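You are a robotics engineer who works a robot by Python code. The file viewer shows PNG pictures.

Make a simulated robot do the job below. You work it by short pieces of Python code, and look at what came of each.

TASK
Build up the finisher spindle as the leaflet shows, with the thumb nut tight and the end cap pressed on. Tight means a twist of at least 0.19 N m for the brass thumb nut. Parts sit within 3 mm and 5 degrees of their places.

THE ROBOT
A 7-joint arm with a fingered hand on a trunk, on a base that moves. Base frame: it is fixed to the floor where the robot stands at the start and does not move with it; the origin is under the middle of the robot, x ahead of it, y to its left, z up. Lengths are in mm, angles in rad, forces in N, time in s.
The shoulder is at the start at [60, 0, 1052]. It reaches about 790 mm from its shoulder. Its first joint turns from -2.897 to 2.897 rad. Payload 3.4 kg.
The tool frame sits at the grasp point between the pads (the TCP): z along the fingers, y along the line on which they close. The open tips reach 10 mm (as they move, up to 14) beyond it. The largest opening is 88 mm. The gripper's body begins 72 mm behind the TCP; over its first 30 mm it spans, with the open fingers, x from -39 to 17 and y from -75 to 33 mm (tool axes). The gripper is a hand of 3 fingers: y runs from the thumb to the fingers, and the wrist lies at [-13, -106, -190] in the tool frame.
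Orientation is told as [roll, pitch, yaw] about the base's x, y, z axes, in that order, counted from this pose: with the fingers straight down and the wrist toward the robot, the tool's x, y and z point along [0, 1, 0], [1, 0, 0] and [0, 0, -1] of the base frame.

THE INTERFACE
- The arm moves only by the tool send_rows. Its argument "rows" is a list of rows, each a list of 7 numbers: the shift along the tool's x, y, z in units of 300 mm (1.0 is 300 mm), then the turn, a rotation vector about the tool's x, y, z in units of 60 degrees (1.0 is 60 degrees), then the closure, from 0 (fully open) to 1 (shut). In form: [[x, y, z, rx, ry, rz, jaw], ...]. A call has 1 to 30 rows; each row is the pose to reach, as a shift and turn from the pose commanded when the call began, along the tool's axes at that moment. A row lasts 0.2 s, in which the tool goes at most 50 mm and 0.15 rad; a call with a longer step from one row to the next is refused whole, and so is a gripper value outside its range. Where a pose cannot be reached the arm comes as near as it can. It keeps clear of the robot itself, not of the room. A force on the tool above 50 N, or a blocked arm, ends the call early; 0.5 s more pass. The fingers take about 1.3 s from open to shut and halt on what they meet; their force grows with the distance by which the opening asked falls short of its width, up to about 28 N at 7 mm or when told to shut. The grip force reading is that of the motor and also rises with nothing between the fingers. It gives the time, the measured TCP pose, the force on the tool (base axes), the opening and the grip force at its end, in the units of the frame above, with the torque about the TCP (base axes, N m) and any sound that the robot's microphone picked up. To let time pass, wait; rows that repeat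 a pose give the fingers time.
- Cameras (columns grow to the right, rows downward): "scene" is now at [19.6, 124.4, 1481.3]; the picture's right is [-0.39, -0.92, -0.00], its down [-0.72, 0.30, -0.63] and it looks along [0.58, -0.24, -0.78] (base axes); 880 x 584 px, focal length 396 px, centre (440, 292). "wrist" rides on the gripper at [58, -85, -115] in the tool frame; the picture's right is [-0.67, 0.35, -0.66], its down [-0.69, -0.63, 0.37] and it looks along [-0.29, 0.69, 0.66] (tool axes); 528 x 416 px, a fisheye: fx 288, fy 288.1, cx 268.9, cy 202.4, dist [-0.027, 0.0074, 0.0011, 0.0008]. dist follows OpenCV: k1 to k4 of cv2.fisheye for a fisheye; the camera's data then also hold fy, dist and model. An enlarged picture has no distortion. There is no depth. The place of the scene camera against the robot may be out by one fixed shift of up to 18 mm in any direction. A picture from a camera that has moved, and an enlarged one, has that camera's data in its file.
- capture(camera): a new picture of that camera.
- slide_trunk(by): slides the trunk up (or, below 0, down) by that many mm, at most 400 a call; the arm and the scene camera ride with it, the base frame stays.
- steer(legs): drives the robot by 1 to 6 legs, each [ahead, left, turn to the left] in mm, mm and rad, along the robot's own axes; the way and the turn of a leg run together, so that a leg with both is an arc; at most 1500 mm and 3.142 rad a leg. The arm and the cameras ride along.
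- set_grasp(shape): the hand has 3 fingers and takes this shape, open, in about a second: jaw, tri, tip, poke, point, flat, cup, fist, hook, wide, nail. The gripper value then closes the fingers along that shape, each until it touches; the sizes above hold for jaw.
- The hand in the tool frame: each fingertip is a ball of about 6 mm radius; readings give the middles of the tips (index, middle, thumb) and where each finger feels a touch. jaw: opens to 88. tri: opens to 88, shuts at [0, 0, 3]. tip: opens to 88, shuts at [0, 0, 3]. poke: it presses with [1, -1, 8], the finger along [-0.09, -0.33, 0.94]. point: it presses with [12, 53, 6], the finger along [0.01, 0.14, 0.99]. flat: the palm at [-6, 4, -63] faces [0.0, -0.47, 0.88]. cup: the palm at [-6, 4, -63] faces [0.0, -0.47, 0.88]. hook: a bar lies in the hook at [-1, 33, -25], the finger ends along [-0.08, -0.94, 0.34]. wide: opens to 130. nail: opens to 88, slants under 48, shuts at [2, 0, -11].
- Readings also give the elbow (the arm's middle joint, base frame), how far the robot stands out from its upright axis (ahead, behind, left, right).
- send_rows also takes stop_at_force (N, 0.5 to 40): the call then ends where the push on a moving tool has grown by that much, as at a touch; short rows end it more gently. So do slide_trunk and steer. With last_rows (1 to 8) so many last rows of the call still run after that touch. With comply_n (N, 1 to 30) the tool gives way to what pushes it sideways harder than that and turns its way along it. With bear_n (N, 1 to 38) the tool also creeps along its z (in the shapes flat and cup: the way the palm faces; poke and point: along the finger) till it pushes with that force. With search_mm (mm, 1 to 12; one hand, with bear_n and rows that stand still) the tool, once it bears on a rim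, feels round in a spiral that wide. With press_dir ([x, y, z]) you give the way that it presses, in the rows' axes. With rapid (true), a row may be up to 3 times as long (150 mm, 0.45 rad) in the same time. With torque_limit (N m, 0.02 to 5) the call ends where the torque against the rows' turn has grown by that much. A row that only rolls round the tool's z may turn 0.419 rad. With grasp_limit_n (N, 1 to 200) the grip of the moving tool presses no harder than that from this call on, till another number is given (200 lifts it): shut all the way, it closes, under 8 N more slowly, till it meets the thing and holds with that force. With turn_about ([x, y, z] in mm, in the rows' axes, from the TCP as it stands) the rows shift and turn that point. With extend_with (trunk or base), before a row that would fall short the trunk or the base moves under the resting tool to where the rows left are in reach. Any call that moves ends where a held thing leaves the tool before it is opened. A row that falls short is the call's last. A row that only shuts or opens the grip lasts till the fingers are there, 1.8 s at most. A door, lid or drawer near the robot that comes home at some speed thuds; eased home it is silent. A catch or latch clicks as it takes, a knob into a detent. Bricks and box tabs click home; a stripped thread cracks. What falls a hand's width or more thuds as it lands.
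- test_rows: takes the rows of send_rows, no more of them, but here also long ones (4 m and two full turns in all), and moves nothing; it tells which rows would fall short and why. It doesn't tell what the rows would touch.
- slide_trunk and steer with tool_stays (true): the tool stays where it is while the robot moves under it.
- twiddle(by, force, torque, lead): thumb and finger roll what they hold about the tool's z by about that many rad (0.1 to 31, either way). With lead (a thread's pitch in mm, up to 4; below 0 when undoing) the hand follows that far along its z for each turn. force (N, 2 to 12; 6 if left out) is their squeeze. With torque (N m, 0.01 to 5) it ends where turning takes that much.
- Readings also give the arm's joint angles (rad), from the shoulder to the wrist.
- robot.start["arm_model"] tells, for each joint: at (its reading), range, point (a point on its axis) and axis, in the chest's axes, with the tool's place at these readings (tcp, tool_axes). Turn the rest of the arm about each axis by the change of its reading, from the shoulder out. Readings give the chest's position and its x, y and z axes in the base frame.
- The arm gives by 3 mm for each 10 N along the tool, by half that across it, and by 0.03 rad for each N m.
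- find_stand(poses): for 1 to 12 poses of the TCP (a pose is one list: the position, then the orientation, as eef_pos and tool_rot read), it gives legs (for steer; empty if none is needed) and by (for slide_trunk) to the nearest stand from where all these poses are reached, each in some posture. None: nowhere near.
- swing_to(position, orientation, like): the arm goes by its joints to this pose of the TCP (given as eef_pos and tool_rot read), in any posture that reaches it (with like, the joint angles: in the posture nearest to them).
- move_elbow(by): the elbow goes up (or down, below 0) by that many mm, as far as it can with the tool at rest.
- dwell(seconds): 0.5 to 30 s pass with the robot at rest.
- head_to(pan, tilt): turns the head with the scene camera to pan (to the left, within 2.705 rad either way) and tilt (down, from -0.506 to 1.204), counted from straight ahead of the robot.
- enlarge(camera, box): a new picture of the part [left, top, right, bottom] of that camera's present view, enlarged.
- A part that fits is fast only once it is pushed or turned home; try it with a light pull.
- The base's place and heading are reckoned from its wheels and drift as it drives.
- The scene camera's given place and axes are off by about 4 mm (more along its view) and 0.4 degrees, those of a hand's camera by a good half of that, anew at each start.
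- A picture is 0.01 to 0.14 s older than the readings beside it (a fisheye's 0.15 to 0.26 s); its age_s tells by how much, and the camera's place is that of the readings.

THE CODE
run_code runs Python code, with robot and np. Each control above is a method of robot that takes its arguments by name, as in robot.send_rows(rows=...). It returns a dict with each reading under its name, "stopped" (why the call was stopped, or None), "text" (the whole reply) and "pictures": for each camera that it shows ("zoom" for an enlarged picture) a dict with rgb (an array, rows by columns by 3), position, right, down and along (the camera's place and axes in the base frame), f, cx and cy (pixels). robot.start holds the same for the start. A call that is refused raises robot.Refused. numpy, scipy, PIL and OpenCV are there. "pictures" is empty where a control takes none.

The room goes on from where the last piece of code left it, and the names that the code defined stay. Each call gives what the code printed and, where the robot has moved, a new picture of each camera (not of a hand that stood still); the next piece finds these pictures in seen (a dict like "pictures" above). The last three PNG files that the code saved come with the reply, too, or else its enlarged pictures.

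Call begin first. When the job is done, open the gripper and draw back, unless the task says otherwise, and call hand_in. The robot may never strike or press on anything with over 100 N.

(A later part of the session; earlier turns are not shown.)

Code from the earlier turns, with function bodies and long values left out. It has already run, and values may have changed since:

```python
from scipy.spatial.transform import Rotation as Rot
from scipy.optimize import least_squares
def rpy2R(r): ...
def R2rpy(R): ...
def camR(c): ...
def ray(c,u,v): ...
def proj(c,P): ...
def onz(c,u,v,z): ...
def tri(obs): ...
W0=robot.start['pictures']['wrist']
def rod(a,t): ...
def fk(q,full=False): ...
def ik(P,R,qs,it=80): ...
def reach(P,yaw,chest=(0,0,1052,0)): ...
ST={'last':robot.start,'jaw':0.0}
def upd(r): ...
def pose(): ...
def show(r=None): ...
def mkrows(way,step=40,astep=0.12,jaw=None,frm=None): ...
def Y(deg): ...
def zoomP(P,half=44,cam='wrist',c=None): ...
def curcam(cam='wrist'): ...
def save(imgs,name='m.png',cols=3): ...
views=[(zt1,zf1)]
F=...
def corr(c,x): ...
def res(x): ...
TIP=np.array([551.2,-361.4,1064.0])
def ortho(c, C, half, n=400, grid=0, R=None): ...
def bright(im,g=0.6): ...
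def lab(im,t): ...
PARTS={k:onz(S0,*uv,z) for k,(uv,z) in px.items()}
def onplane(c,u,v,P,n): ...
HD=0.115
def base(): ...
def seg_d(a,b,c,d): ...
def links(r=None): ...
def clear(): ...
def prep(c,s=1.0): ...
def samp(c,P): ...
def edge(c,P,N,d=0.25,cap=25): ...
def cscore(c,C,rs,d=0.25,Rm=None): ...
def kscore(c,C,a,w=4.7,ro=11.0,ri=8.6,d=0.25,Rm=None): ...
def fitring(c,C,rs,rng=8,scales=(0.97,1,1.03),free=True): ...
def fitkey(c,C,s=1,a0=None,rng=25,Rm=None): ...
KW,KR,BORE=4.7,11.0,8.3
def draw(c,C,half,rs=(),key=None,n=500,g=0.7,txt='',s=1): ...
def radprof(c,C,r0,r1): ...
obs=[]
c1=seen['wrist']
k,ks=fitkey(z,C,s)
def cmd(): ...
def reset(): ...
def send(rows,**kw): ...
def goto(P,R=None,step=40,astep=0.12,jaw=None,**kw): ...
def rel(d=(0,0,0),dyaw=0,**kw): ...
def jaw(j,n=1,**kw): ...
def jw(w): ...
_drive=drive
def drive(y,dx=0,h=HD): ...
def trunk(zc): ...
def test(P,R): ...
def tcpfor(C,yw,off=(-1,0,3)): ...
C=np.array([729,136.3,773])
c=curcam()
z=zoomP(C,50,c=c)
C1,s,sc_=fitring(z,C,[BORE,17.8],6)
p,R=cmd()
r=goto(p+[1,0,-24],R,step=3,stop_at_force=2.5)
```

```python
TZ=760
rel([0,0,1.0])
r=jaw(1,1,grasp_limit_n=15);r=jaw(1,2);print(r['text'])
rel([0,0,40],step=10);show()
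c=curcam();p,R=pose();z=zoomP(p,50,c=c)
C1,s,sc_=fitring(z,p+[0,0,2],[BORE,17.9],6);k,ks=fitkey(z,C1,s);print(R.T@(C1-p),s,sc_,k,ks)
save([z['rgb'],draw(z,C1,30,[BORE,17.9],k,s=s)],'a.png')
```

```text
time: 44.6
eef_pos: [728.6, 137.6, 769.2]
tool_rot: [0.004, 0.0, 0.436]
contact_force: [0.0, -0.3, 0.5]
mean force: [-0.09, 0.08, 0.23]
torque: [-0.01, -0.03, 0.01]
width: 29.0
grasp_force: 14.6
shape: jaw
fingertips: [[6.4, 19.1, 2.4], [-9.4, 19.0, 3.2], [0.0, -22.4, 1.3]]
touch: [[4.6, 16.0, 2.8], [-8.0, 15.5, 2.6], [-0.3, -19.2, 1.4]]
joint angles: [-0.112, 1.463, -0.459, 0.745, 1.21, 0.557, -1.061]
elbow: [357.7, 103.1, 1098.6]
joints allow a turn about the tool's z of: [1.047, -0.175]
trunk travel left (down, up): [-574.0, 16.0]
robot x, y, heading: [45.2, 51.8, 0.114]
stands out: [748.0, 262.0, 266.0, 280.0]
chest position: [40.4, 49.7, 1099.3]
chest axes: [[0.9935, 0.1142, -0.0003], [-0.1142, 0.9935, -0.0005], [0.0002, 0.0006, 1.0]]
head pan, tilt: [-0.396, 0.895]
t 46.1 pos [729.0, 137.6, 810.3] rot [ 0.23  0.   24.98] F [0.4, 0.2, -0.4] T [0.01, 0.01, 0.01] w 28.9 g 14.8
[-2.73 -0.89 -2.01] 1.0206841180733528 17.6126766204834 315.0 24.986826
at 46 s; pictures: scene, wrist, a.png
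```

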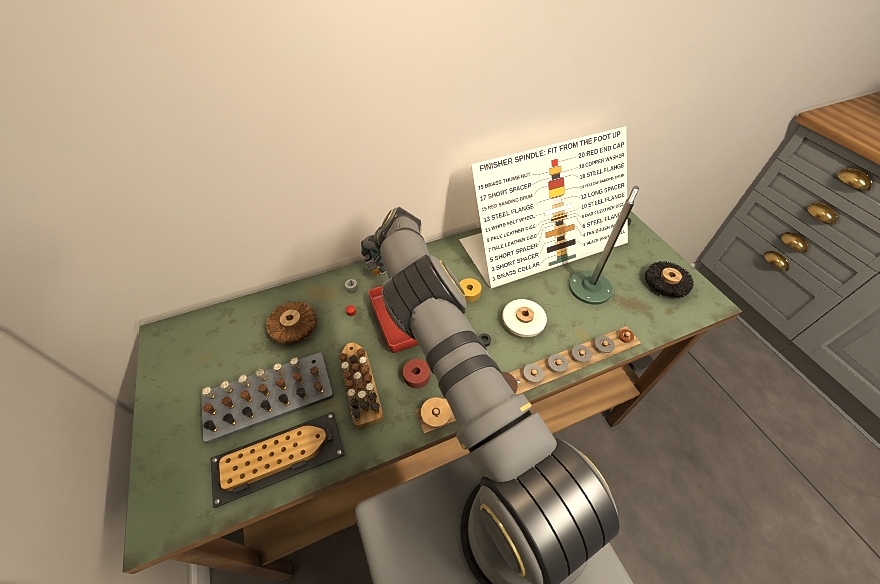

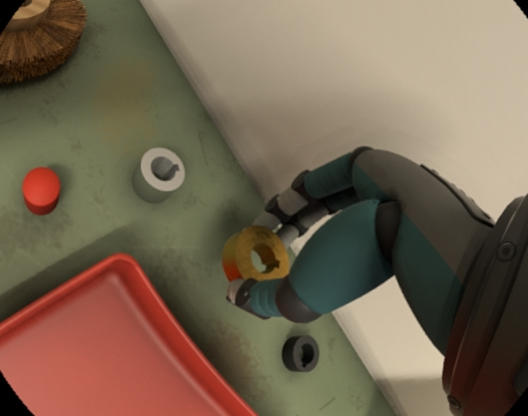

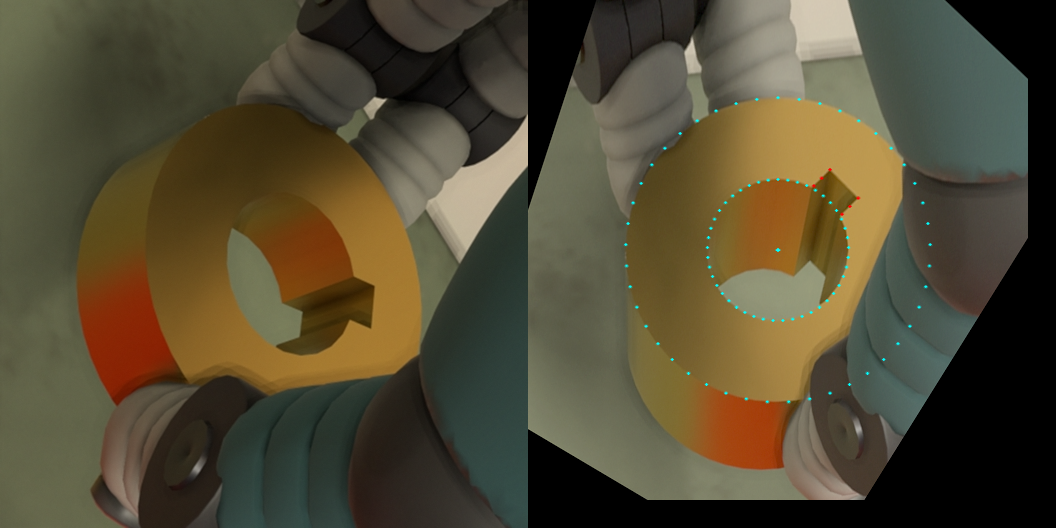

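```python
CT=[];CRs=[]
for zz in [v[0] for v in views]+[o[0] for o in obs]+[z]:
    CT.append(zz['tR'].T@(zz['position']-zz['tp']));CRs.append(zz['tR'].T@camR(zz))
CPt=np.mean(CT,0);CRt=Rot.from_matrix(CRs).mean().as_matrix();print(CPt,np.std(CT,0),CRt.T)
def tcam(z,p=None,R=None):
    if p is None:p,R=cmd()
    d={k:v for k,v in z.items()};d['position']=p+R@CPt;d['right'],d['down'],d['along']=(R@CRt).T;d['tp']=p;d['tR']=R;return d
def look(P,half=44):
    p,R=cmd();c=tcam(W0,p,R);return tcam(zoomP(P,half,c=c),p,R)
ims=[]
for v,uv in zip(views,F['tip'][1]):
    zz=v[0];T=onz(zz,*uv,1064);C1,s,sc_=fitring(zz,T,[4.8],1.5,scales=(.94,1,1.06));print(C1,s*4.8,sc_)
    ims.append(draw(zz,C1-[0,0,33.7],15,[8.0],185,g=0.5))
save(ims,'a.png')
rel([0,0,100]);goto([500,50,1130],-30);drive(-200);show()
print(test([520,-330,1120],-105))
```

```text
[  58.89  -85.24 -113.98] [1.18 0.59 1.27] [[-0.67  0.35 -0.66]
 [-0.69 -0.63  0.36]
 [-0.28  0.69  0.66]]
[ 552.77 -363.69 1064.  ] 5.114429035140664 21.80832862854004
[ 551.08 -361.58 1064.  ] 5.0822367378622015 22.271547317504883
[ 551.16 -362.09 1064.  ] 5.055457767633003 15.9559965133667
[ 551.96 -361.53 1064.  ] 5.023996992891332 21.50864028930664
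[ 550.65 -361.76 1064.  ] 5.002538735753685 23.604164123535156
[ 551.08 -362.12 1064.  ] 4.951422201790512 16.032047271728516
base [69.5, -203.2, 0.117] tcp [526.0, -200.9, 1129.5]
t 51.7 pos [526.0, -200.9, 1129.5] rot [  0.06   0.06 -29.79] F [-0.6, 0.4, -0.9] T [-0.05, -0.02, 0.03] w 28.7 g 14.7
every row is in reach
fingertips at the last pose, as now bent (base frame): [[521.0, -350.0, 1116.0], [507.0, -347.0, 1116.0], [527.0, -310.0, 1117.0]]
at 52 s; pictures: scene, wrist, a.png
```

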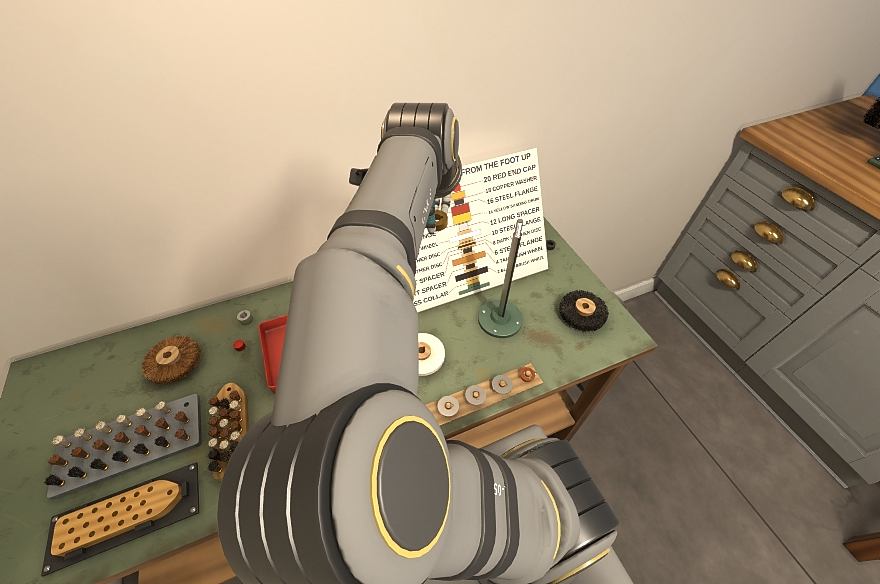

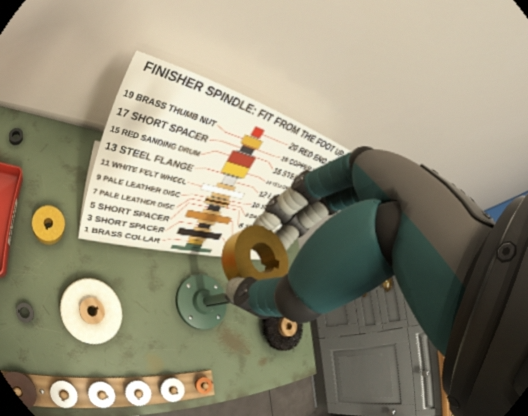

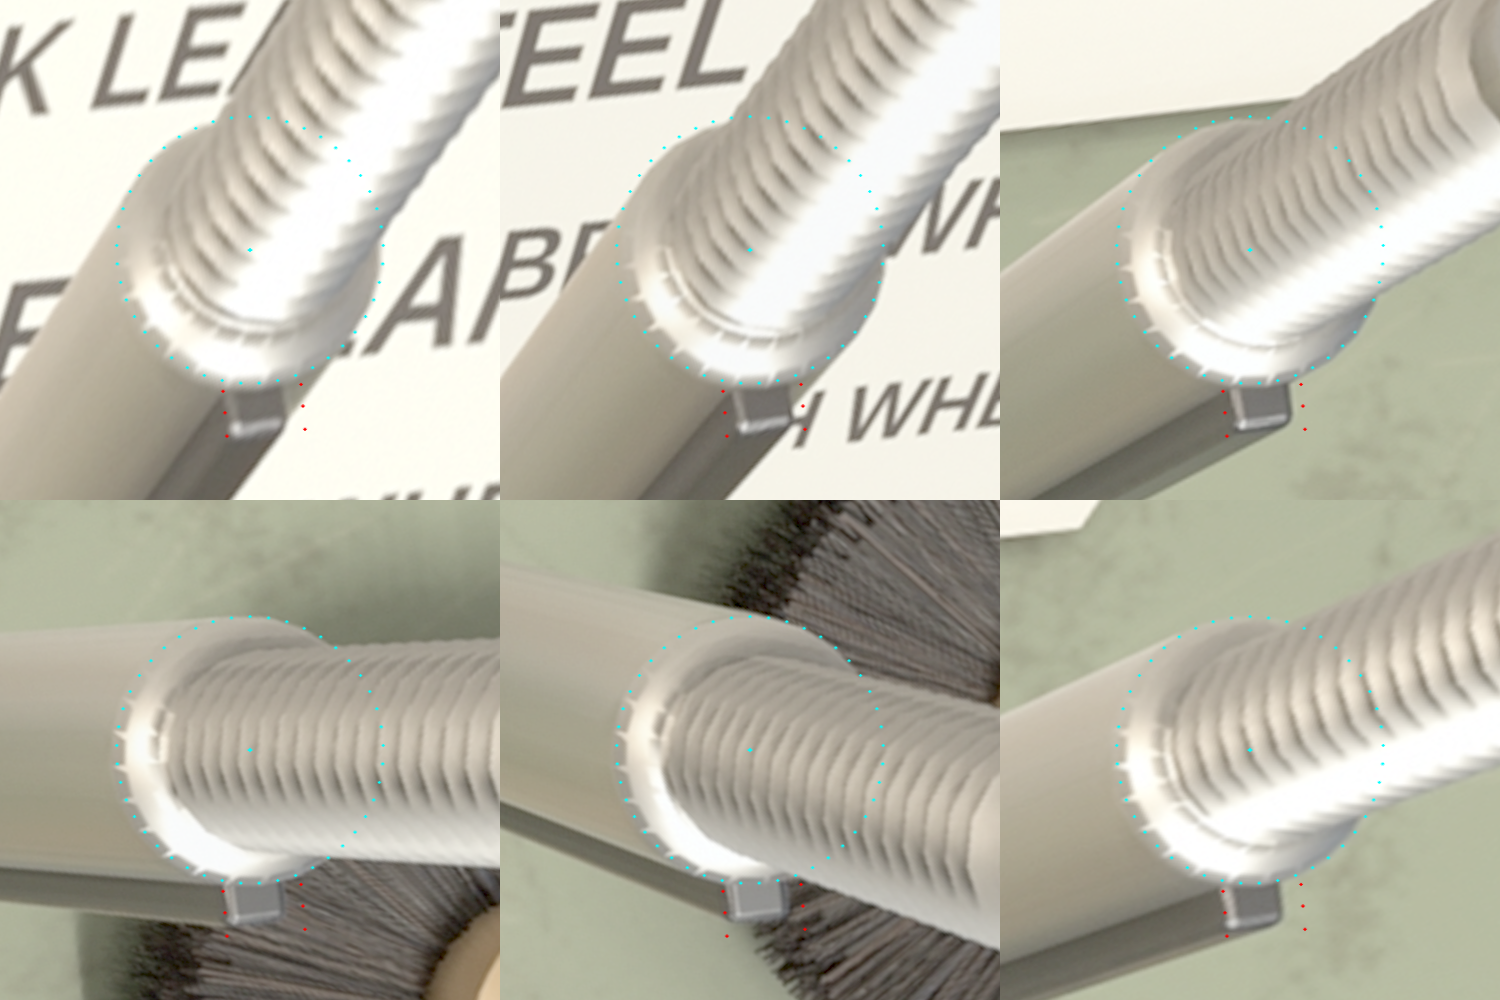

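```python
KEY=186.0
def yawof(R): return np.degrees(np.arctan2(R[1,1],R[0,1]))
def seetip(rng=10,T=None):
    T=TIP if T is None else T
    z=look(T-[0,0,10],44);C1,s,sc_=fitring(z,T,[5.0],rng,scales=(1,))
    print('tip',C1,'s',round(s,3),'score',round(sc_,1));return z,C1,s
def seeheld(rs,ztop=-2,kt=None,xy=(-2,-1),half=50,rng=4):
    p,R=cmd();z=look(p+R@np.array([xy[0],xy[1],ztop]),half)
    C1,s,sc_=fitring(z,p+R@np.array([xy[0],xy[1],ztop]),rs,rng,scales=(0.985,1,1.015));k,ks=fitkey(z,C1,s,None if kt is None else kt+yawof(R))
    Cs=z['position']+(C1-z['position'])/s
    print('held: tool',R.T@(C1-p),'by scale',R.T@(Cs-p),'s',round(s,3),'score',round(sc_,1),'key',round(k%360,1),'rel',round((k-yawof(R))%360,1),round(ks,1))
    return z,C1,s,k
goto([530,-330,1120],-104);goto(TIP+[0,0,45],-104);show()
z1,T1,s1=seetip();z2,C2,s2,k2=seeheld([8.4,18.0])
save([draw(z1,T1,25,[5],s=s1),draw(z2,C2,25,[8.4,18],k2,s=s2)],'a.png')
```

```text
t 55.6 pos [550.8, -362.3, 1107.2] rot [   0.06    0.11 -103.99] F [-0.3, -0.1, -0.4] T [-0.01, 0.01, 0.01] w 28.7 g 15.0
tip [ 553.13 -364.25 1064.  ] s 1.003 score 25.0
held: tool [-2.65 -0.45 -2.  ] by scale [-0.74 -3.09 -5.48] s 1.032 score 21.1 key 185.0 rel 289.0 25.0
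at 56 s; pictures: scene, wrist, a.png
```

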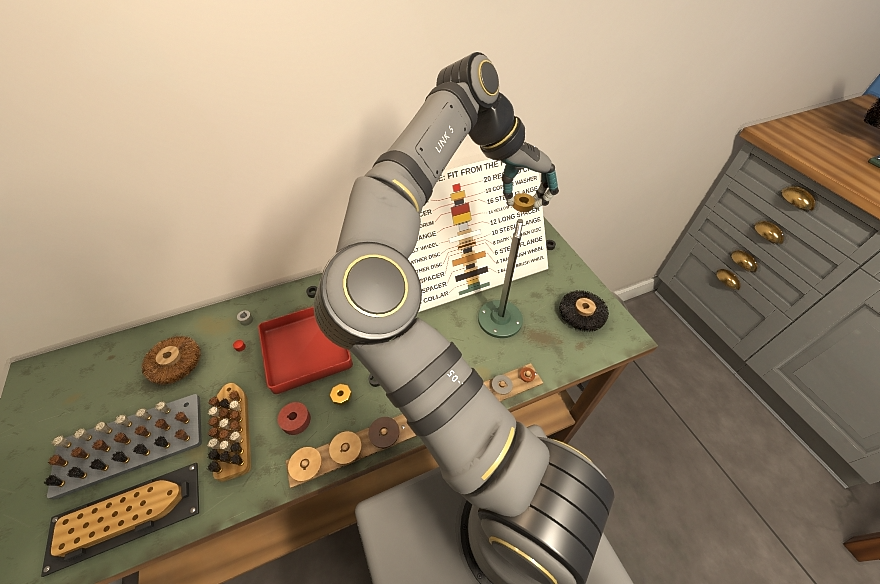

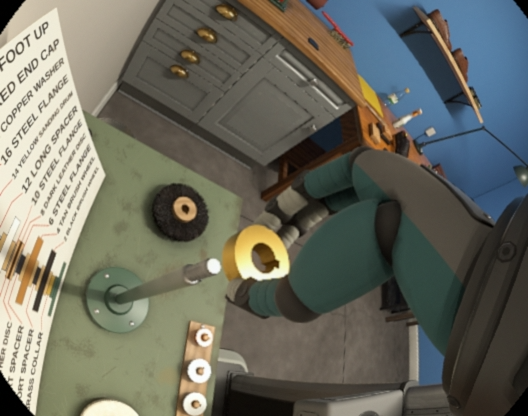

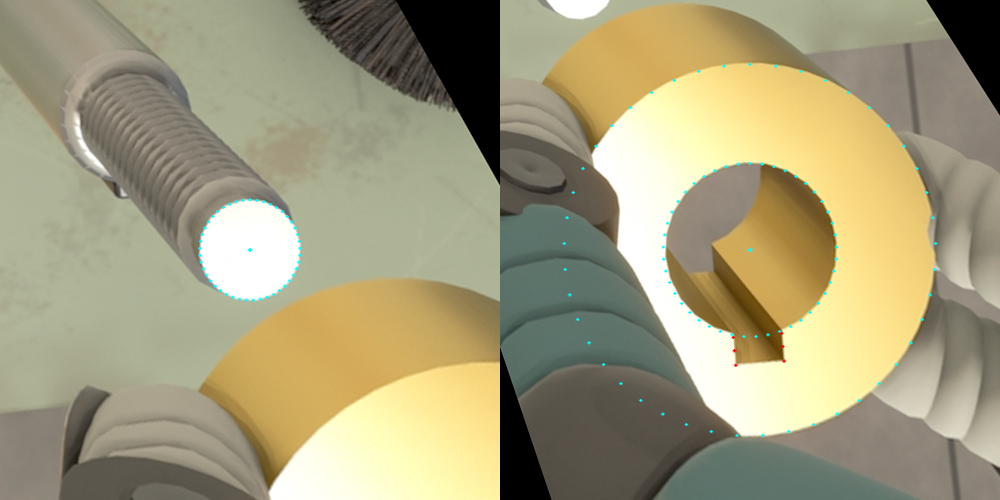

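```python
def edgepts(c,C,r,Rm=np.eye(3),w=0.8,n=120,thr=8):
    a=np.linspace(0,2*np.pi,n,endpoint=False);Uu=np.stack([np.cos(a),np.sin(a),0*a],-1)@Rm.T
    t=np.arange(-w,w+.001,0.04);P=C+(r+t)[None,:,None]*Uu[:,None,:]
    g=np.linalg.norm(samp(c,P+0.1*Uu[:,None,:])-samp(c,P-0.1*Uu[:,None,:]),axis=-1)
    i=g.argmax(1);ok=(g.max(1)>thr)&(i>1)&(i<len(t)-2)
    Q=P[np.arange(n),i][ok];d=Q-c['position'];return d/np.linalg.norm(d,axis=1)[:,None]
def fit3d(c,C,rs,s=1,tilt=True,thr=5,w=0.8):
    C=np.array(C,float);x=np.r_[C[:2],0,0,np.array(rs)*s]
    for it in range(2):
        Rm=Rot.from_rotvec([x[2],x[3],0]).as_matrix();D=[edgepts(c,np.r_[x[:2],C[2]],r,Rm,w if it==0 else 0.5,thr=thr) for r in x[4:]]
        def f(x):
            Cc=np.r_[x[:2],C[2]];n=Rot.from_rotvec([x[2],x[3],0]).as_matrix()[:,2];o=[]
            for d,r in zip(D,x[4:]):
                Q=c['position']+d*(((Cc-c['position'])@n)/(d@n))[:,None];o.append(np.linalg.norm(Q-Cc,axis=1)-r)
            return np.r_[np.concatenate(o),x[2:4]*(0.3 if tilt else 1000)]
        o=least_squares(f,x,loss='cauchy',f_scale=0.06);x=o.x
    n=Rot.from_rotvec([x[2],x[3],0]).as_matrix()[:,2]
    return dict(C=np.r_[x[:2],C[2]],n=n,tilt=np.degrees(n[:2]),r=x[4:],inl=int((np.abs(o.fun)<0.1).sum()),N=len(o.fun))
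for o in obs:
    zz=o[0];Cc=onz(zz,o[1],o[2],772);print(fit3d(zz,Cc,[8.4,18.1]))
print(fit3d(z2,C2,[8.4,18.0],s2))
print(fit3d(z1,T1,[5.0],1,tilt=False))
for v,uv in zip(views,F['tip'][1]):
    zz=v[0];T=onz(zz,*uv,1064);print(fit3d(zz,T,[5.0],tilt=True))
```

```text
{'C': array([729.91, 135.47, 772.  ]), 'n': array([-0.,  0.,  1.]), 'tilt': array([-0.  ,  0.14]), 'r': array([ 8.4 , 18.21]), 'inl': 230, 'N': 235}
{'C': array([729.5 , 137.31, 772.  ]), 'n': array([-0.,  0.,  1.]), 'tilt': array([-0.14,  0.11]), 'r': array([ 8.31, 18.01]), 'inl': 232, 'N': 236}
{'C': array([730.  , 134.93, 772.  ]), 'n': array([ 0., -0.,  1.]), 'tilt': array([ 0.26, -0.08]), 'r': array([ 8.54, 18.49]), 'inl': 232, 'N': 233}
{'C': array([ 548.69, -360.72, 1110.4 ]), 'n': array([ 0.01, -0.01,  1.  ]), 'tilt': array([ 0.7 , -0.36]), 'r': array([ 8.54, 18.5 ]), 'inl': 190, 'N': 200}
{'C': array([ 553.14, -364.25, 1064.  ]), 'n': array([-0.,  0.,  1.]), 'tilt': array([-0.,  0.]), 'r': array([5.02]), 'inl': 122, 'N': 122}
{'C': array([ 552.68, -363.59, 1064.  ]), 'n': array([-0.  ,  0.01,  1.  ]), 'tilt': array([-0.11,  0.32]), 'r': array([4.97]), 'inl': 85, 'N': 107}
{'C': array([ 551.06, -361.58, 1064.  ]), 'n': array([ 0.01, -0.04,  1.  ]), 'tilt': array([ 0.38, -2.25]), 'r': array([5.14]), 'inl': 81, 'N': 107}
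{'C': array([ 551.01, -362.19, 1064.  ]), 'n': array([0.01, 0.01, 1.  ]), 'tilt': array([0.3, 0.3]), 'r': array([4.97]), 'inl': 82, 'N': 96}
{'C': array([ 551.89, -361.57, 1064.  ]), 'n': array([0.02, 0.  , 1.  ]), 'tilt': array([1.06, 0.12]), 'r': array([5.05]), 'inl': 96, 'N': 114}
{'C': array([ 550.58, -361.76, 1064.  ]), 'n': array([ 0.01, -0.  ,  1.  ]), 'tilt': array([ 0.34, -0.27]), 'r': array([5.03]), 'inl': 112, 'N': 114}
{'C': array([ 551.1 , -362.08, 1064.  ]), 'n': array([-0.  ,  0.01,  1.  ]), 'tilt': array([-0.06,  0.44]), 'r': array([4.97]), 'inl': 75, 'N': 84}
at 56 s; pictures: none, as the robot has not moved
```

```python
BORE=8.3
def ringpose(z,C,rs,rng=4,scales=(0.985,1,1.015),tilt=True,a0=None,keyed=True,verbose=True):
    C1,s,sc_=fitring(z,C,rs,rng,scales=scales)
    f=fit3d(z,C1,rs,s,tilt=tilt)
    w=np.array(rs)**2;s=float((f['r']/np.array(rs))@w/w.sum())
    Cs=z['position']+(f['C']-z['position'])/s
    n=f['n'];ax=np.cross([0,0,1.],n);Rm=Rot.from_rotvec(ax).as_matrix()
    k,ks=fitkey(z,Cs,1,a0,Rm=Rm) if keyed else (None,0)
    if verbose: print('ring at plane',f['C'],'by scale',Cs,'r',f['r'],'tilt',f['tilt'],'inl',f['inl'],f['N'],'sc',round(sc_,1),'key',None if k is None else round(k%360,1),round(float(ks),1))
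    return dict(C=Cs,Cp=f['C'],n=n,key=k,z=z,rs=rs,s=s,inl=f['inl'],sc=sc_,ks=ks)
def pic(g,half=25,txt='',n=500,gam=0.7): return draw(g['z'],g['C'],half,g['rs'],g['key'],txt=txt,n=n,g=gam)
H={}
def held(rs,h,ztop=None,half=50,rng=4,xy=None,krel=None):
    p,R=cmd()
    t=H['t'] if ztop is None else np.array([*(xy or (-1,-2)),ztop])
    z=look(p+R@t,half);g=ringpose(z,p+R@t,rs,rng,a0=None if krel is None else krel+yawof(R))
    a=np.radians(g['key'])
    H.update(t=R.T@(g['C']-p),n=R.T@g['n'],k=R.T@np.array([np.cos(a),np.sin(a),0]),h=h,rs=rs,krel=(g['key']-yawof(R))%360)
    print('  in tool',H['t'],'n',np.degrees(H['n'][:2]),'krel',round(H['krel'],1));return g
def tip(rng=8,T=None):
    T=TIP if T is None else T
    z=look(T-[0,0,10],44);return ringpose(z,T,[5.0],rng,scales=(1,),tilt=False,keyed=False)
def partpose(B,key=None,level=True):
    # tool pose which puts the held part's bottom centre at B, upright, keyway at key
    key=KEY if key is None else key
    n=H['n'] if level else np.array([0,0,-1.]);k=H['k']-n*(H['k']@n);k/=np.linalg.norm(k)
    Mt=np.array([k,np.cross(n,k),n]).T;R=rod(np.array([0,0,1.]),np.radians(key))@Mt.T
    return np.array(B)-R@(H['t']-H['n']*H['h']),R
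def bottom():
    p,R=cmd();return p+R@(H['t']-H['n']*H['h'])
g=held([8.3,18],12,ztop=-5);t=tip()
T=(t['C']+t['Cp'])/2
goto(*partpose(T+[0,0,6]));show();print(bottom())
r=goto(*partpose(T-[0,0,12]),step=4,stop_at_force=2.5);show();print(bottom())
g=held([8.3,18],12);z=g['z']
t2=ringpose(z,T,[5.0],3,scales=(1,),tilt=False,keyed=False)
save([pic(g),z['rgb']],'a.png')
```

```text
ring at plane [ 550.88 -358.92 1113.4 ] by scale [ 550.81 -358.98 1113.3 ] r [ 8.31 17.98] tilt [ 0.68 -0.34] inl 190 201 sc 21.0 key 184.0 25.0
  in tool [-0.9  -2.58 -4.9 ] n [0.76 0.12] krel 288.0
ring at plane [ 553.14 -364.24 1064.  ] by scale [ 553.4  -364.   1064.55] r [5.02] tilt [-0.  0.] inl 122 122 sc 25.0 key None 0.0
t 56.4 pos [552.6, -367.3, 1076.7] rot [   0.69    0.11 -101.87] F [0.7, 0.4, -0.6] T [-0.03, 0.01, 0.03] w 28.7 g 15.2
[ 553.   -364.23 1070.1 ]
STOPPED: stopped in row 5: the force on the tool changed by as much as was asked; the commanded pose now lies on the row's line, as far along as the tool got
t 58.1 pos [554.8, -367.0, 1063.0] rot [   0.69    0.11 -101.87] F [-1.1, 2.4, -2.2] T [0.02, 0.01, 0.02] w 28.6 g 15.2
[ 554.38 -364.24 1055.9 ]
ring at plane [ 554.27 -363.87 1067.9 ] by scale [ 554.22 -363.92 1067.82] r [ 8.3  17.98] tilt [-0.01 -0.08] inl 181 193 sc 21.1 key 186.5 25.0
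  in tool [-1.15 -2.9  -4.83] n [ 0.69 -0.04] krel 288.4
ring at plane [ 550.17 -363.65 1064.27] by scale [ 552.5  -361.63 1067.65] r [5.15] tilt [0. 0.] inl 117 118 sc 25.0 key None 0.0
at 58 s; pictures: scene, wrist, a.png
```

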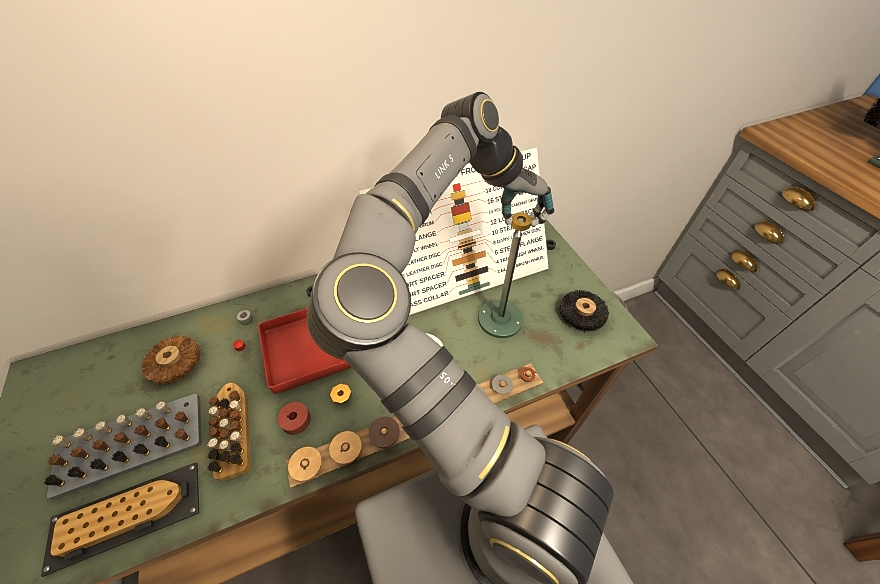

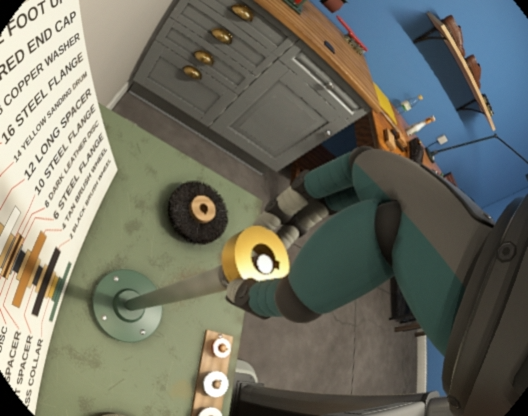

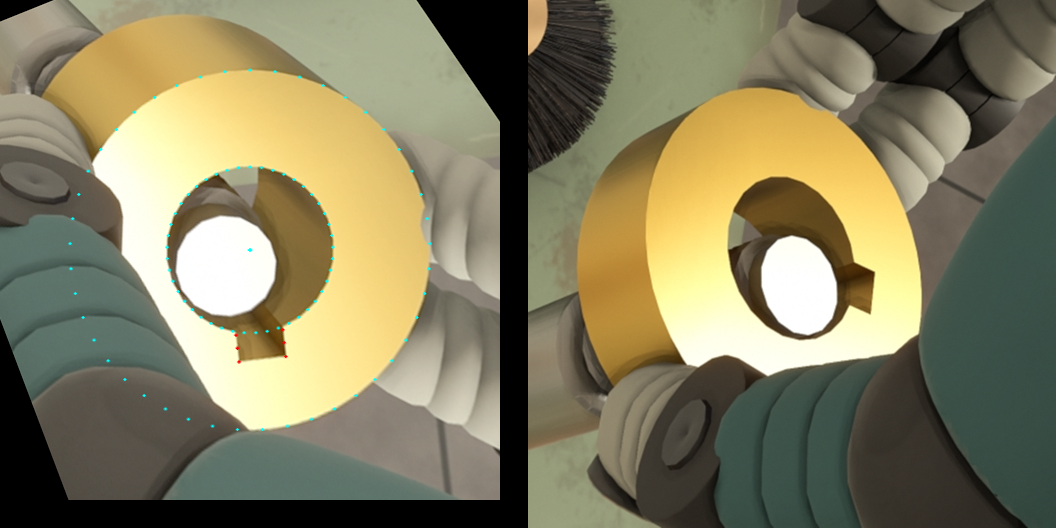

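```python
def force():
    r=jaw(ST['jaw'],3);return np.array(r['mean force'])
rel([-1.5,2.0,-5],step=2);print(force())
def both(tz=None):
    g=held(H['rs'],H['h']);T=g['C'].copy();T[2]=tz or TIPZ
    t=ringpose(g['z'],T,[5.0],5,scales=(1,),tilt=False,keyed=False)
    print('   tip - part top',t['C']-g['C']);return g,t
TIPZ=1067
g,t=both()
r=rel([0,0,-12],step=3,stop_at_force=2.5);show();print(force(),bottom())
g2,t2=both()
save([pic(g),pic(t,15),g2['z']['rgb'],pic(t2,15)],'a.png',2)
```

```text
[-0.14 -0.17 -0.81]
ring at plane [ 552.84 -362.53 1061.77] by scale [ 552.89 -362.48 1061.85] r [ 8.31 18.01] tilt [-0.05 -0.01] inl 180 197 sc 21.6 key 186.5 25.0
  in tool [-1.1  -2.8  -4.91] n [ 0.64 -0.1 ] krel 288.4
ring at plane [ 553.74 -360.61 1067.  ] by scale [ 552.55 -361.69 1065.3 ] r [4.92] tilt [-0. -0.] inl 116 122 sc 25.0 key None 0.0
   tip - part top [-0.35  0.79  3.45]
t 61.3 pos [553.4, -366.2, 1045.1] rot [   0.69    0.11 -101.87] F [0.0, 0.6, -1.6] T [0.01, 0.01, 0.02] w 28.7 g 15.4
[-0.23 -0.04 -1.14] [ 552.89 -362.73 1037.9 ]
ring at plane [ 553.34 -362.7  1049.9 ] by scale [ 553.25 -362.78 1049.78] r [ 8.32 17.97] tilt [0.03 0.12] inl 148 179 sc 17.9 key 183.5 17.6
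  in tool [-0.72 -2.83 -4.78] n [ 0.69 -0.24] krel 285.4
ring at plane [ 553.47 -360.6  1067.  ] by scale [ 551.76 -362.14 1064.85] r [4.89] tilt [0. 0.] inl 122 122 sc 24.9 key None 0.0
   tip - part top [-1.49  0.64 15.07]
at 62 s; pictures: scene, wrist, a.png
```

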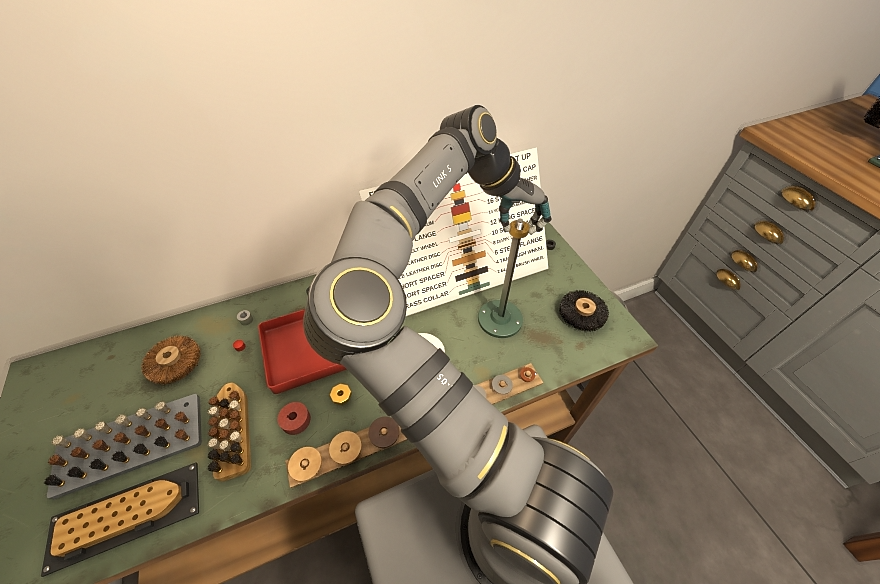

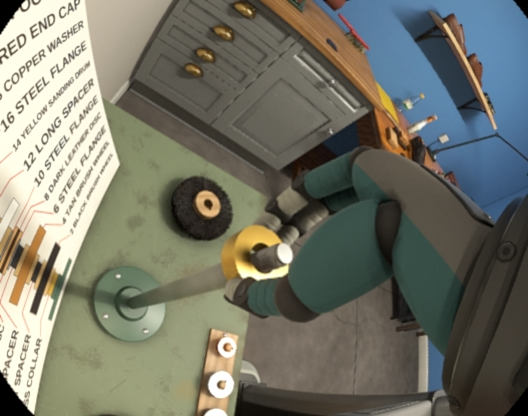

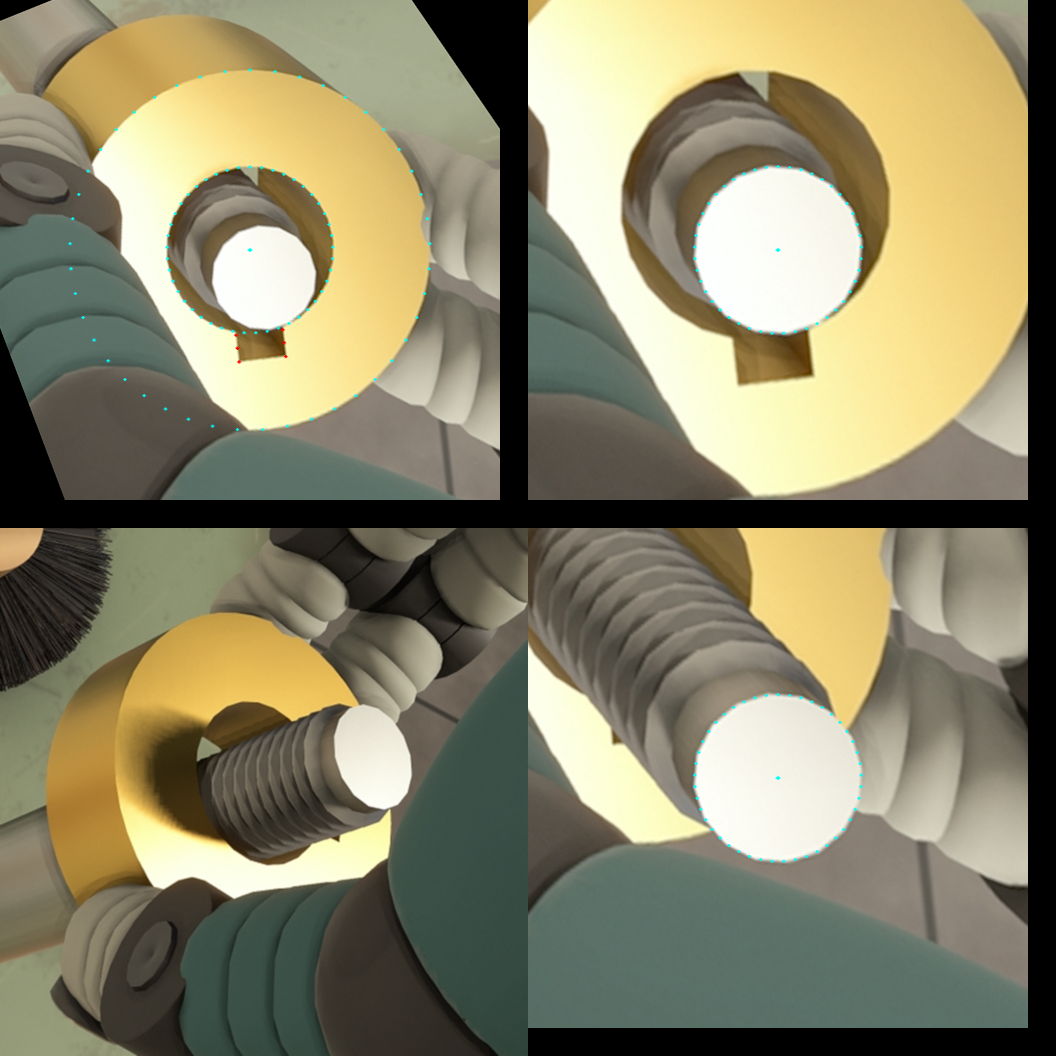

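```python
rel([-1.0,0.6,0])
r=rel([0,0,-18],step=2,stop_at_force=3);show();print(force(),bottom())
g2,t2=both(1065)
save([g2['z']['rgb'],pic(g2)],'a.png',2)
```

```text
t 64.8 pos [552.9, -364.6, 1027.2] rot [   0.69    0.11 -101.76] F [2.2, 0.3, -0.1] T [-0.03, -0.02, 0.0] w 27.8 g 15.0
[1.93 1.24 0.09] [ 552.49 -362.12 1019.8 ]
ring at plane [ 552.51 -362.01 1031.8 ] by scale [ 552.49 -362.03 1031.77] r [ 8.35 17.97] tilt [-0.48  0.1 ] inl 153 180 sc 19.2 key 183.5 22.9
  in tool [-0.74 -2.9  -4.75] n [ 0.2  -0.11] krel 285.3
ring at plane [ 557.57 -366.48 1065.  ] by scale [ 559.32 -364.63 1066.95] r [5.13] tilt [ 0. -0.] inl 26 57 sc 12.6 key None 0.0
   tip - part top [ 6.82 -2.6  35.18]
at 65 s; pictures: scene, wrist, a.png
```

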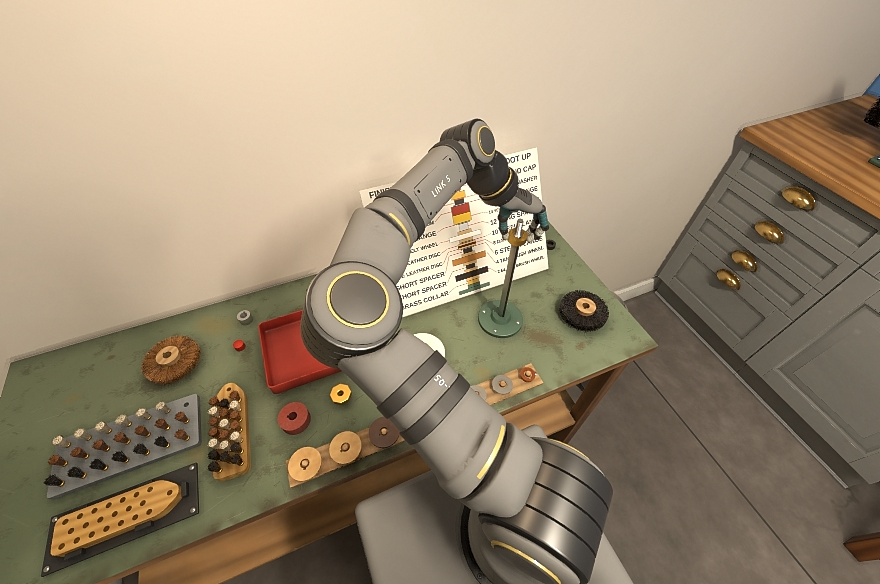

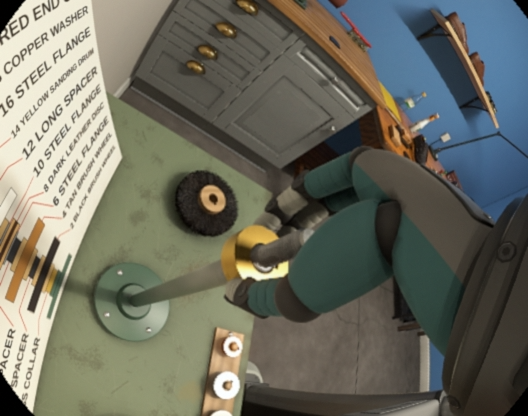

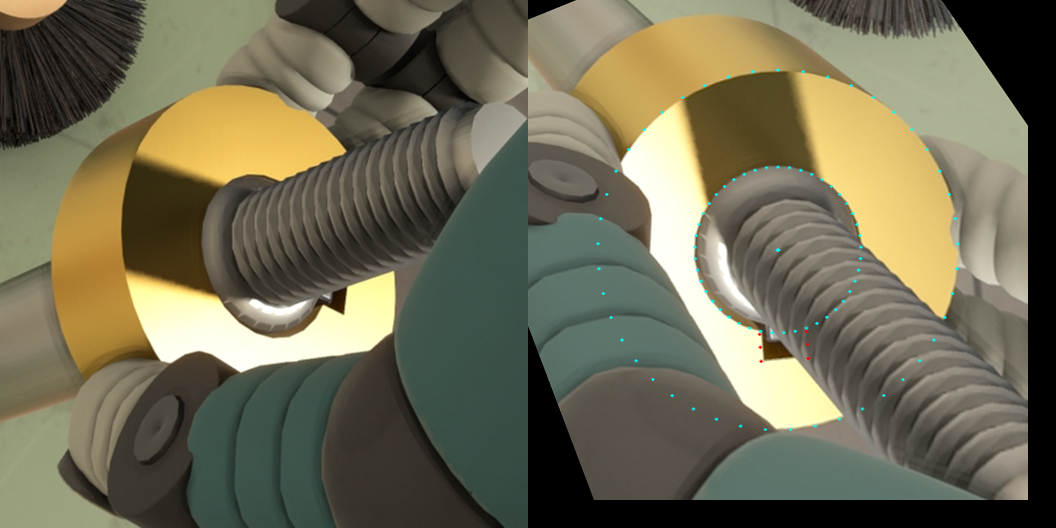

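```python
TIP=np.array([552.5,-362,1065.0])
r=jaw(jw(56),3);print(r['text'])
rel([0,0,90],step=20);show()
z=look([552,-362,800],50)
zs=zoomP([552,-362,800],50,'scene')
save([z['rgb'],zs['rgb']],'a.png',2)
```

```text
time: 67.2
eef_pos: [551.6, -365.4, 1027.1]
tool_rot: [0.012, 0.002, -1.778]
contact_force: [0.2, 0.0, -0.3]
mean force: [0.67, 0.36, 0.04]
torque: [-0.02, -0.01, -0.03]
width: 58.1
grasp_force: 0.0
shape: jaw
fingertips: [[5.1, 34.7, 2.4], [-9.1, 33.4, 4.2], [-0.2, -36.3, 2.7]]
joint angles: [-0.649, 1.147, -1.562, 1.576, 0.597, 1.208, 1.079]
elbow: [317.9, -57.7, 1210.7]
joints allow a turn about the tool's z of: [1.047, -3.84]
trunk travel left (down, up): [-573.0, 17.0]
robot x, y, heading: [69.5, -203.0, 0.117]
stands out: [570.0, 261.0, 270.0, 273.0]
chest position: [66.7, -202.9, 1099.3]
chest axes: [[0.9932, 0.1162, 0.0], [-0.1162, 0.9932, -0.0006], [-0.0001, 0.0006, 1.0]]
head pan, tilt: [-0.396, 0.895]
heard: thud
t 68.9 pos [552.8, -365.4, 1116.9] rot [   0.69    0.11 -101.76] F [0.0, -1.4, 0.3] T [0.03, 0.02, 0.0] w 58.1 g 0.0
at 69 s; pictures: scene, wrist, a.png
```

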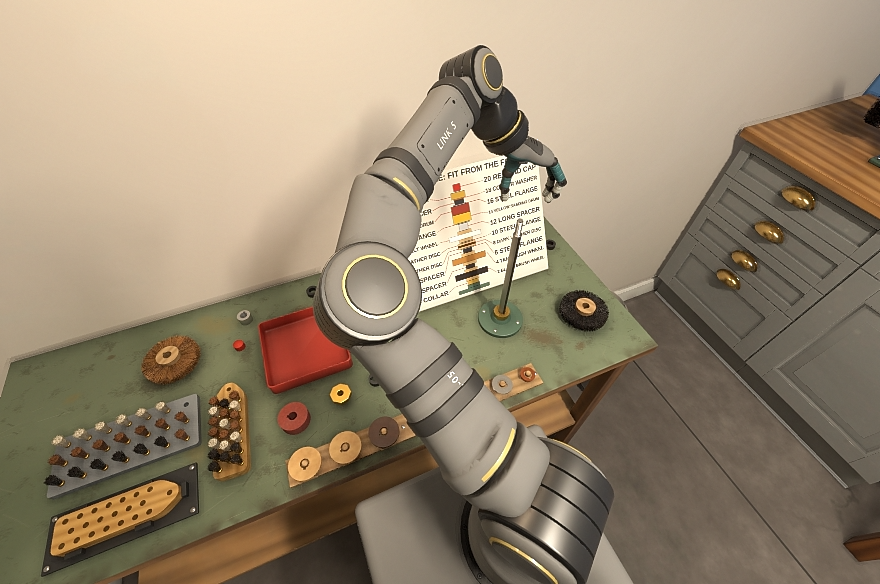

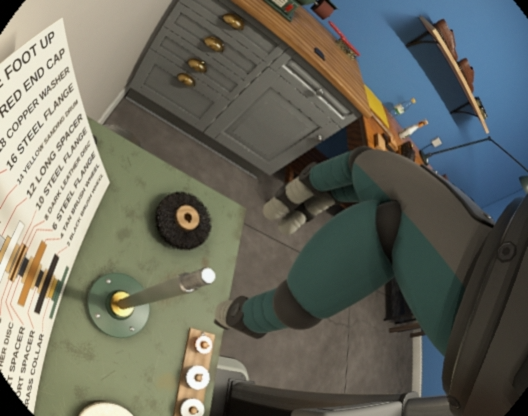

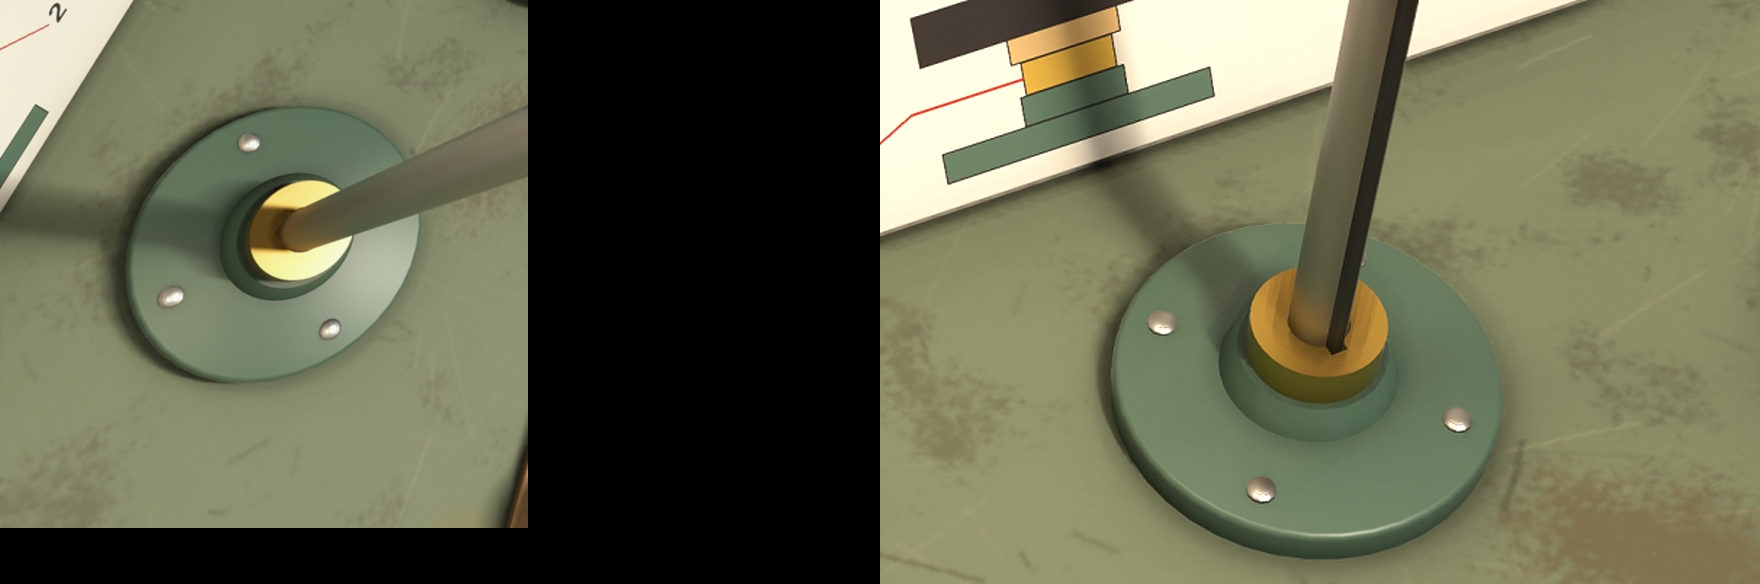

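```python
SOFF=np.array([9,-4,0.])
def safe_down(P,R,dz=60):
    while True:
        p,_=cmd();zt=max(P[2],p[2]-dz);r=goto([P[0],P[1],zt],R);c=clear()
        if min(c[:3])<75 or r['stopped']: print('CLEARANCE',c);return False
        if zt<=P[2]: print('clear',c);return True
def findpart(C,rs,rng=12,half=44,a0=None,keyed=True,scales=(0.97,1,1.03)):
    z=look(C,half);return ringpose(z,C,rs,rng,scales=scales,a0=a0,keyed=keyed)
C=PARTS['black']+SOFF;C[2]=797
goto([C[0],C[1],1125],-40,jaw=jw(62))
print(test(C,-40))
safe_down(C+[0,0,50],-40)
g=findpart(C,[8.3,22]);print(g['z']['tp']);save([pic(g,35)],'a.png')
```

```text
every row is in reach
fingertips at the last pose, as now bent (base frame): [[543.0, -568.0, 794.0], [534.0, -579.0, 794.0], [483.0, -523.0, 794.0]]
clear [316, 177, 181, 184]
ring at plane [ 508.93 -550.53  797.  ] by scale [ 508.87 -550.28  797.41] r [ 8.33 22.05] tilt [-0.11  0.  ] inl 211 218 sc 22.6 key 130.0 25.0
[ 513.11 -547.88  846.94]
at 77 s; pictures: scene, wrist, a.png
```

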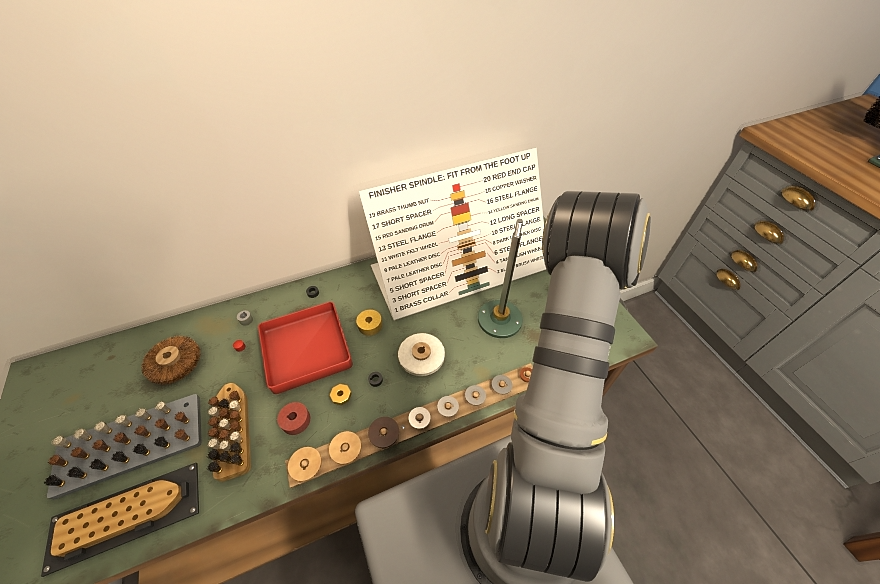

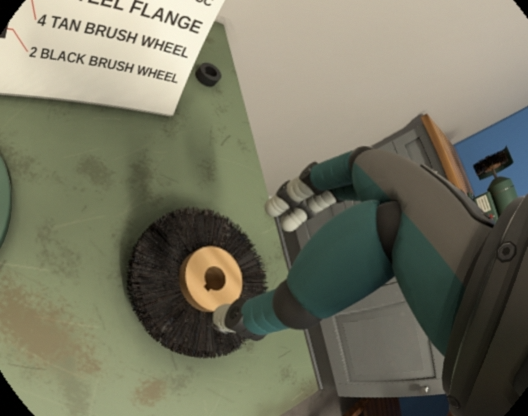

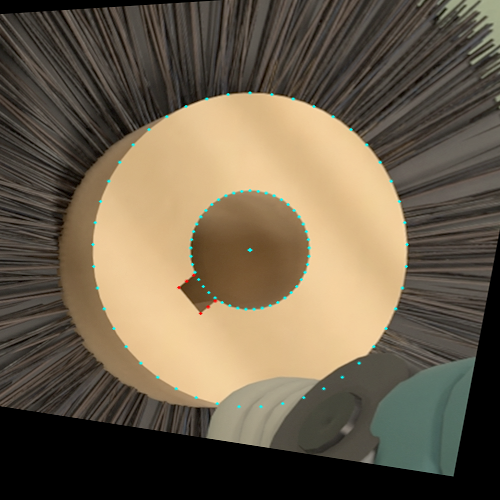

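```python
g3=findpart([745,-598,773],[8.3,14.5],15);im3=pic(g3,40,gam=0.5)
def approach(C,rs,yw,zt,a0=None,keyed=True,xy=(-1,-2.2),up=14):
    # C: top centre. go to 'up' above the grasp, look again, return the grasp pose
    R=Y(yw) if np.isscalar(yw) else yw
    goto(tcpfor(C+[0,0,up],R,(*xy,zt)),R,step=20)
    g=findpart(C,rs,4,50,a0=a0,keyed=keyed,scales=(0.985,1,1.015))
    return g,tcpfor(g['C'],R,(*xy,zt)),R
g,P,R=approach(g['C'],[8.3,22],-40,-2.5,130)
goto(P+[0,0,8],R);r=goto(P-[0,0,2],R,step=2,stop_at_force=2);show()
g2=findpart(g['C'],[8.3,22],3,55);p,R=cmd();print(R.T@(g2['C']-p))
save([im3,pic(g,35),g2['z']['rgb']],'a.png')
```

```text
ring at plane [ 738.72 -586.55  773.  ] by scale [ 738.96 -586.68  772.82] r [ 8.6  14.31] tilt [ 0.47 -1.22] inl 26 51 sc 5.9 key 120.5 9.6
ring at plane [ 510.17 -551.89  797.41] by scale [ 510.06 -551.49  797.91] r [ 8.35 22.08] tilt [-0.11  0.08] inl 211 219 sc 22.7 key 130.0 25.0
STOPPED: stopped in row 6: the force on the tool changed by as much as was asked; the commanded pose now lies on the row's line, as far along as the tool got
t 80.4 pos [513.3, -552.0, 797.0] rot [ -0.11   0.11 -39.82] F [-1.0, 0.5, 1.3] T [-0.05, 0.0, -0.02] w 63.2 g 0.1
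ring at plane [ 510.52 -554.    797.91] by scale [ 510.22 -552.76  799.29] r [ 8.41 22.27] tilt [ 0.39 -0.24] inl 193 197 sc 20.7 key 130.0 25.0
[-2.57 -1.88 -2.28]
at 80 s; pictures: scene, wrist, a.png
```

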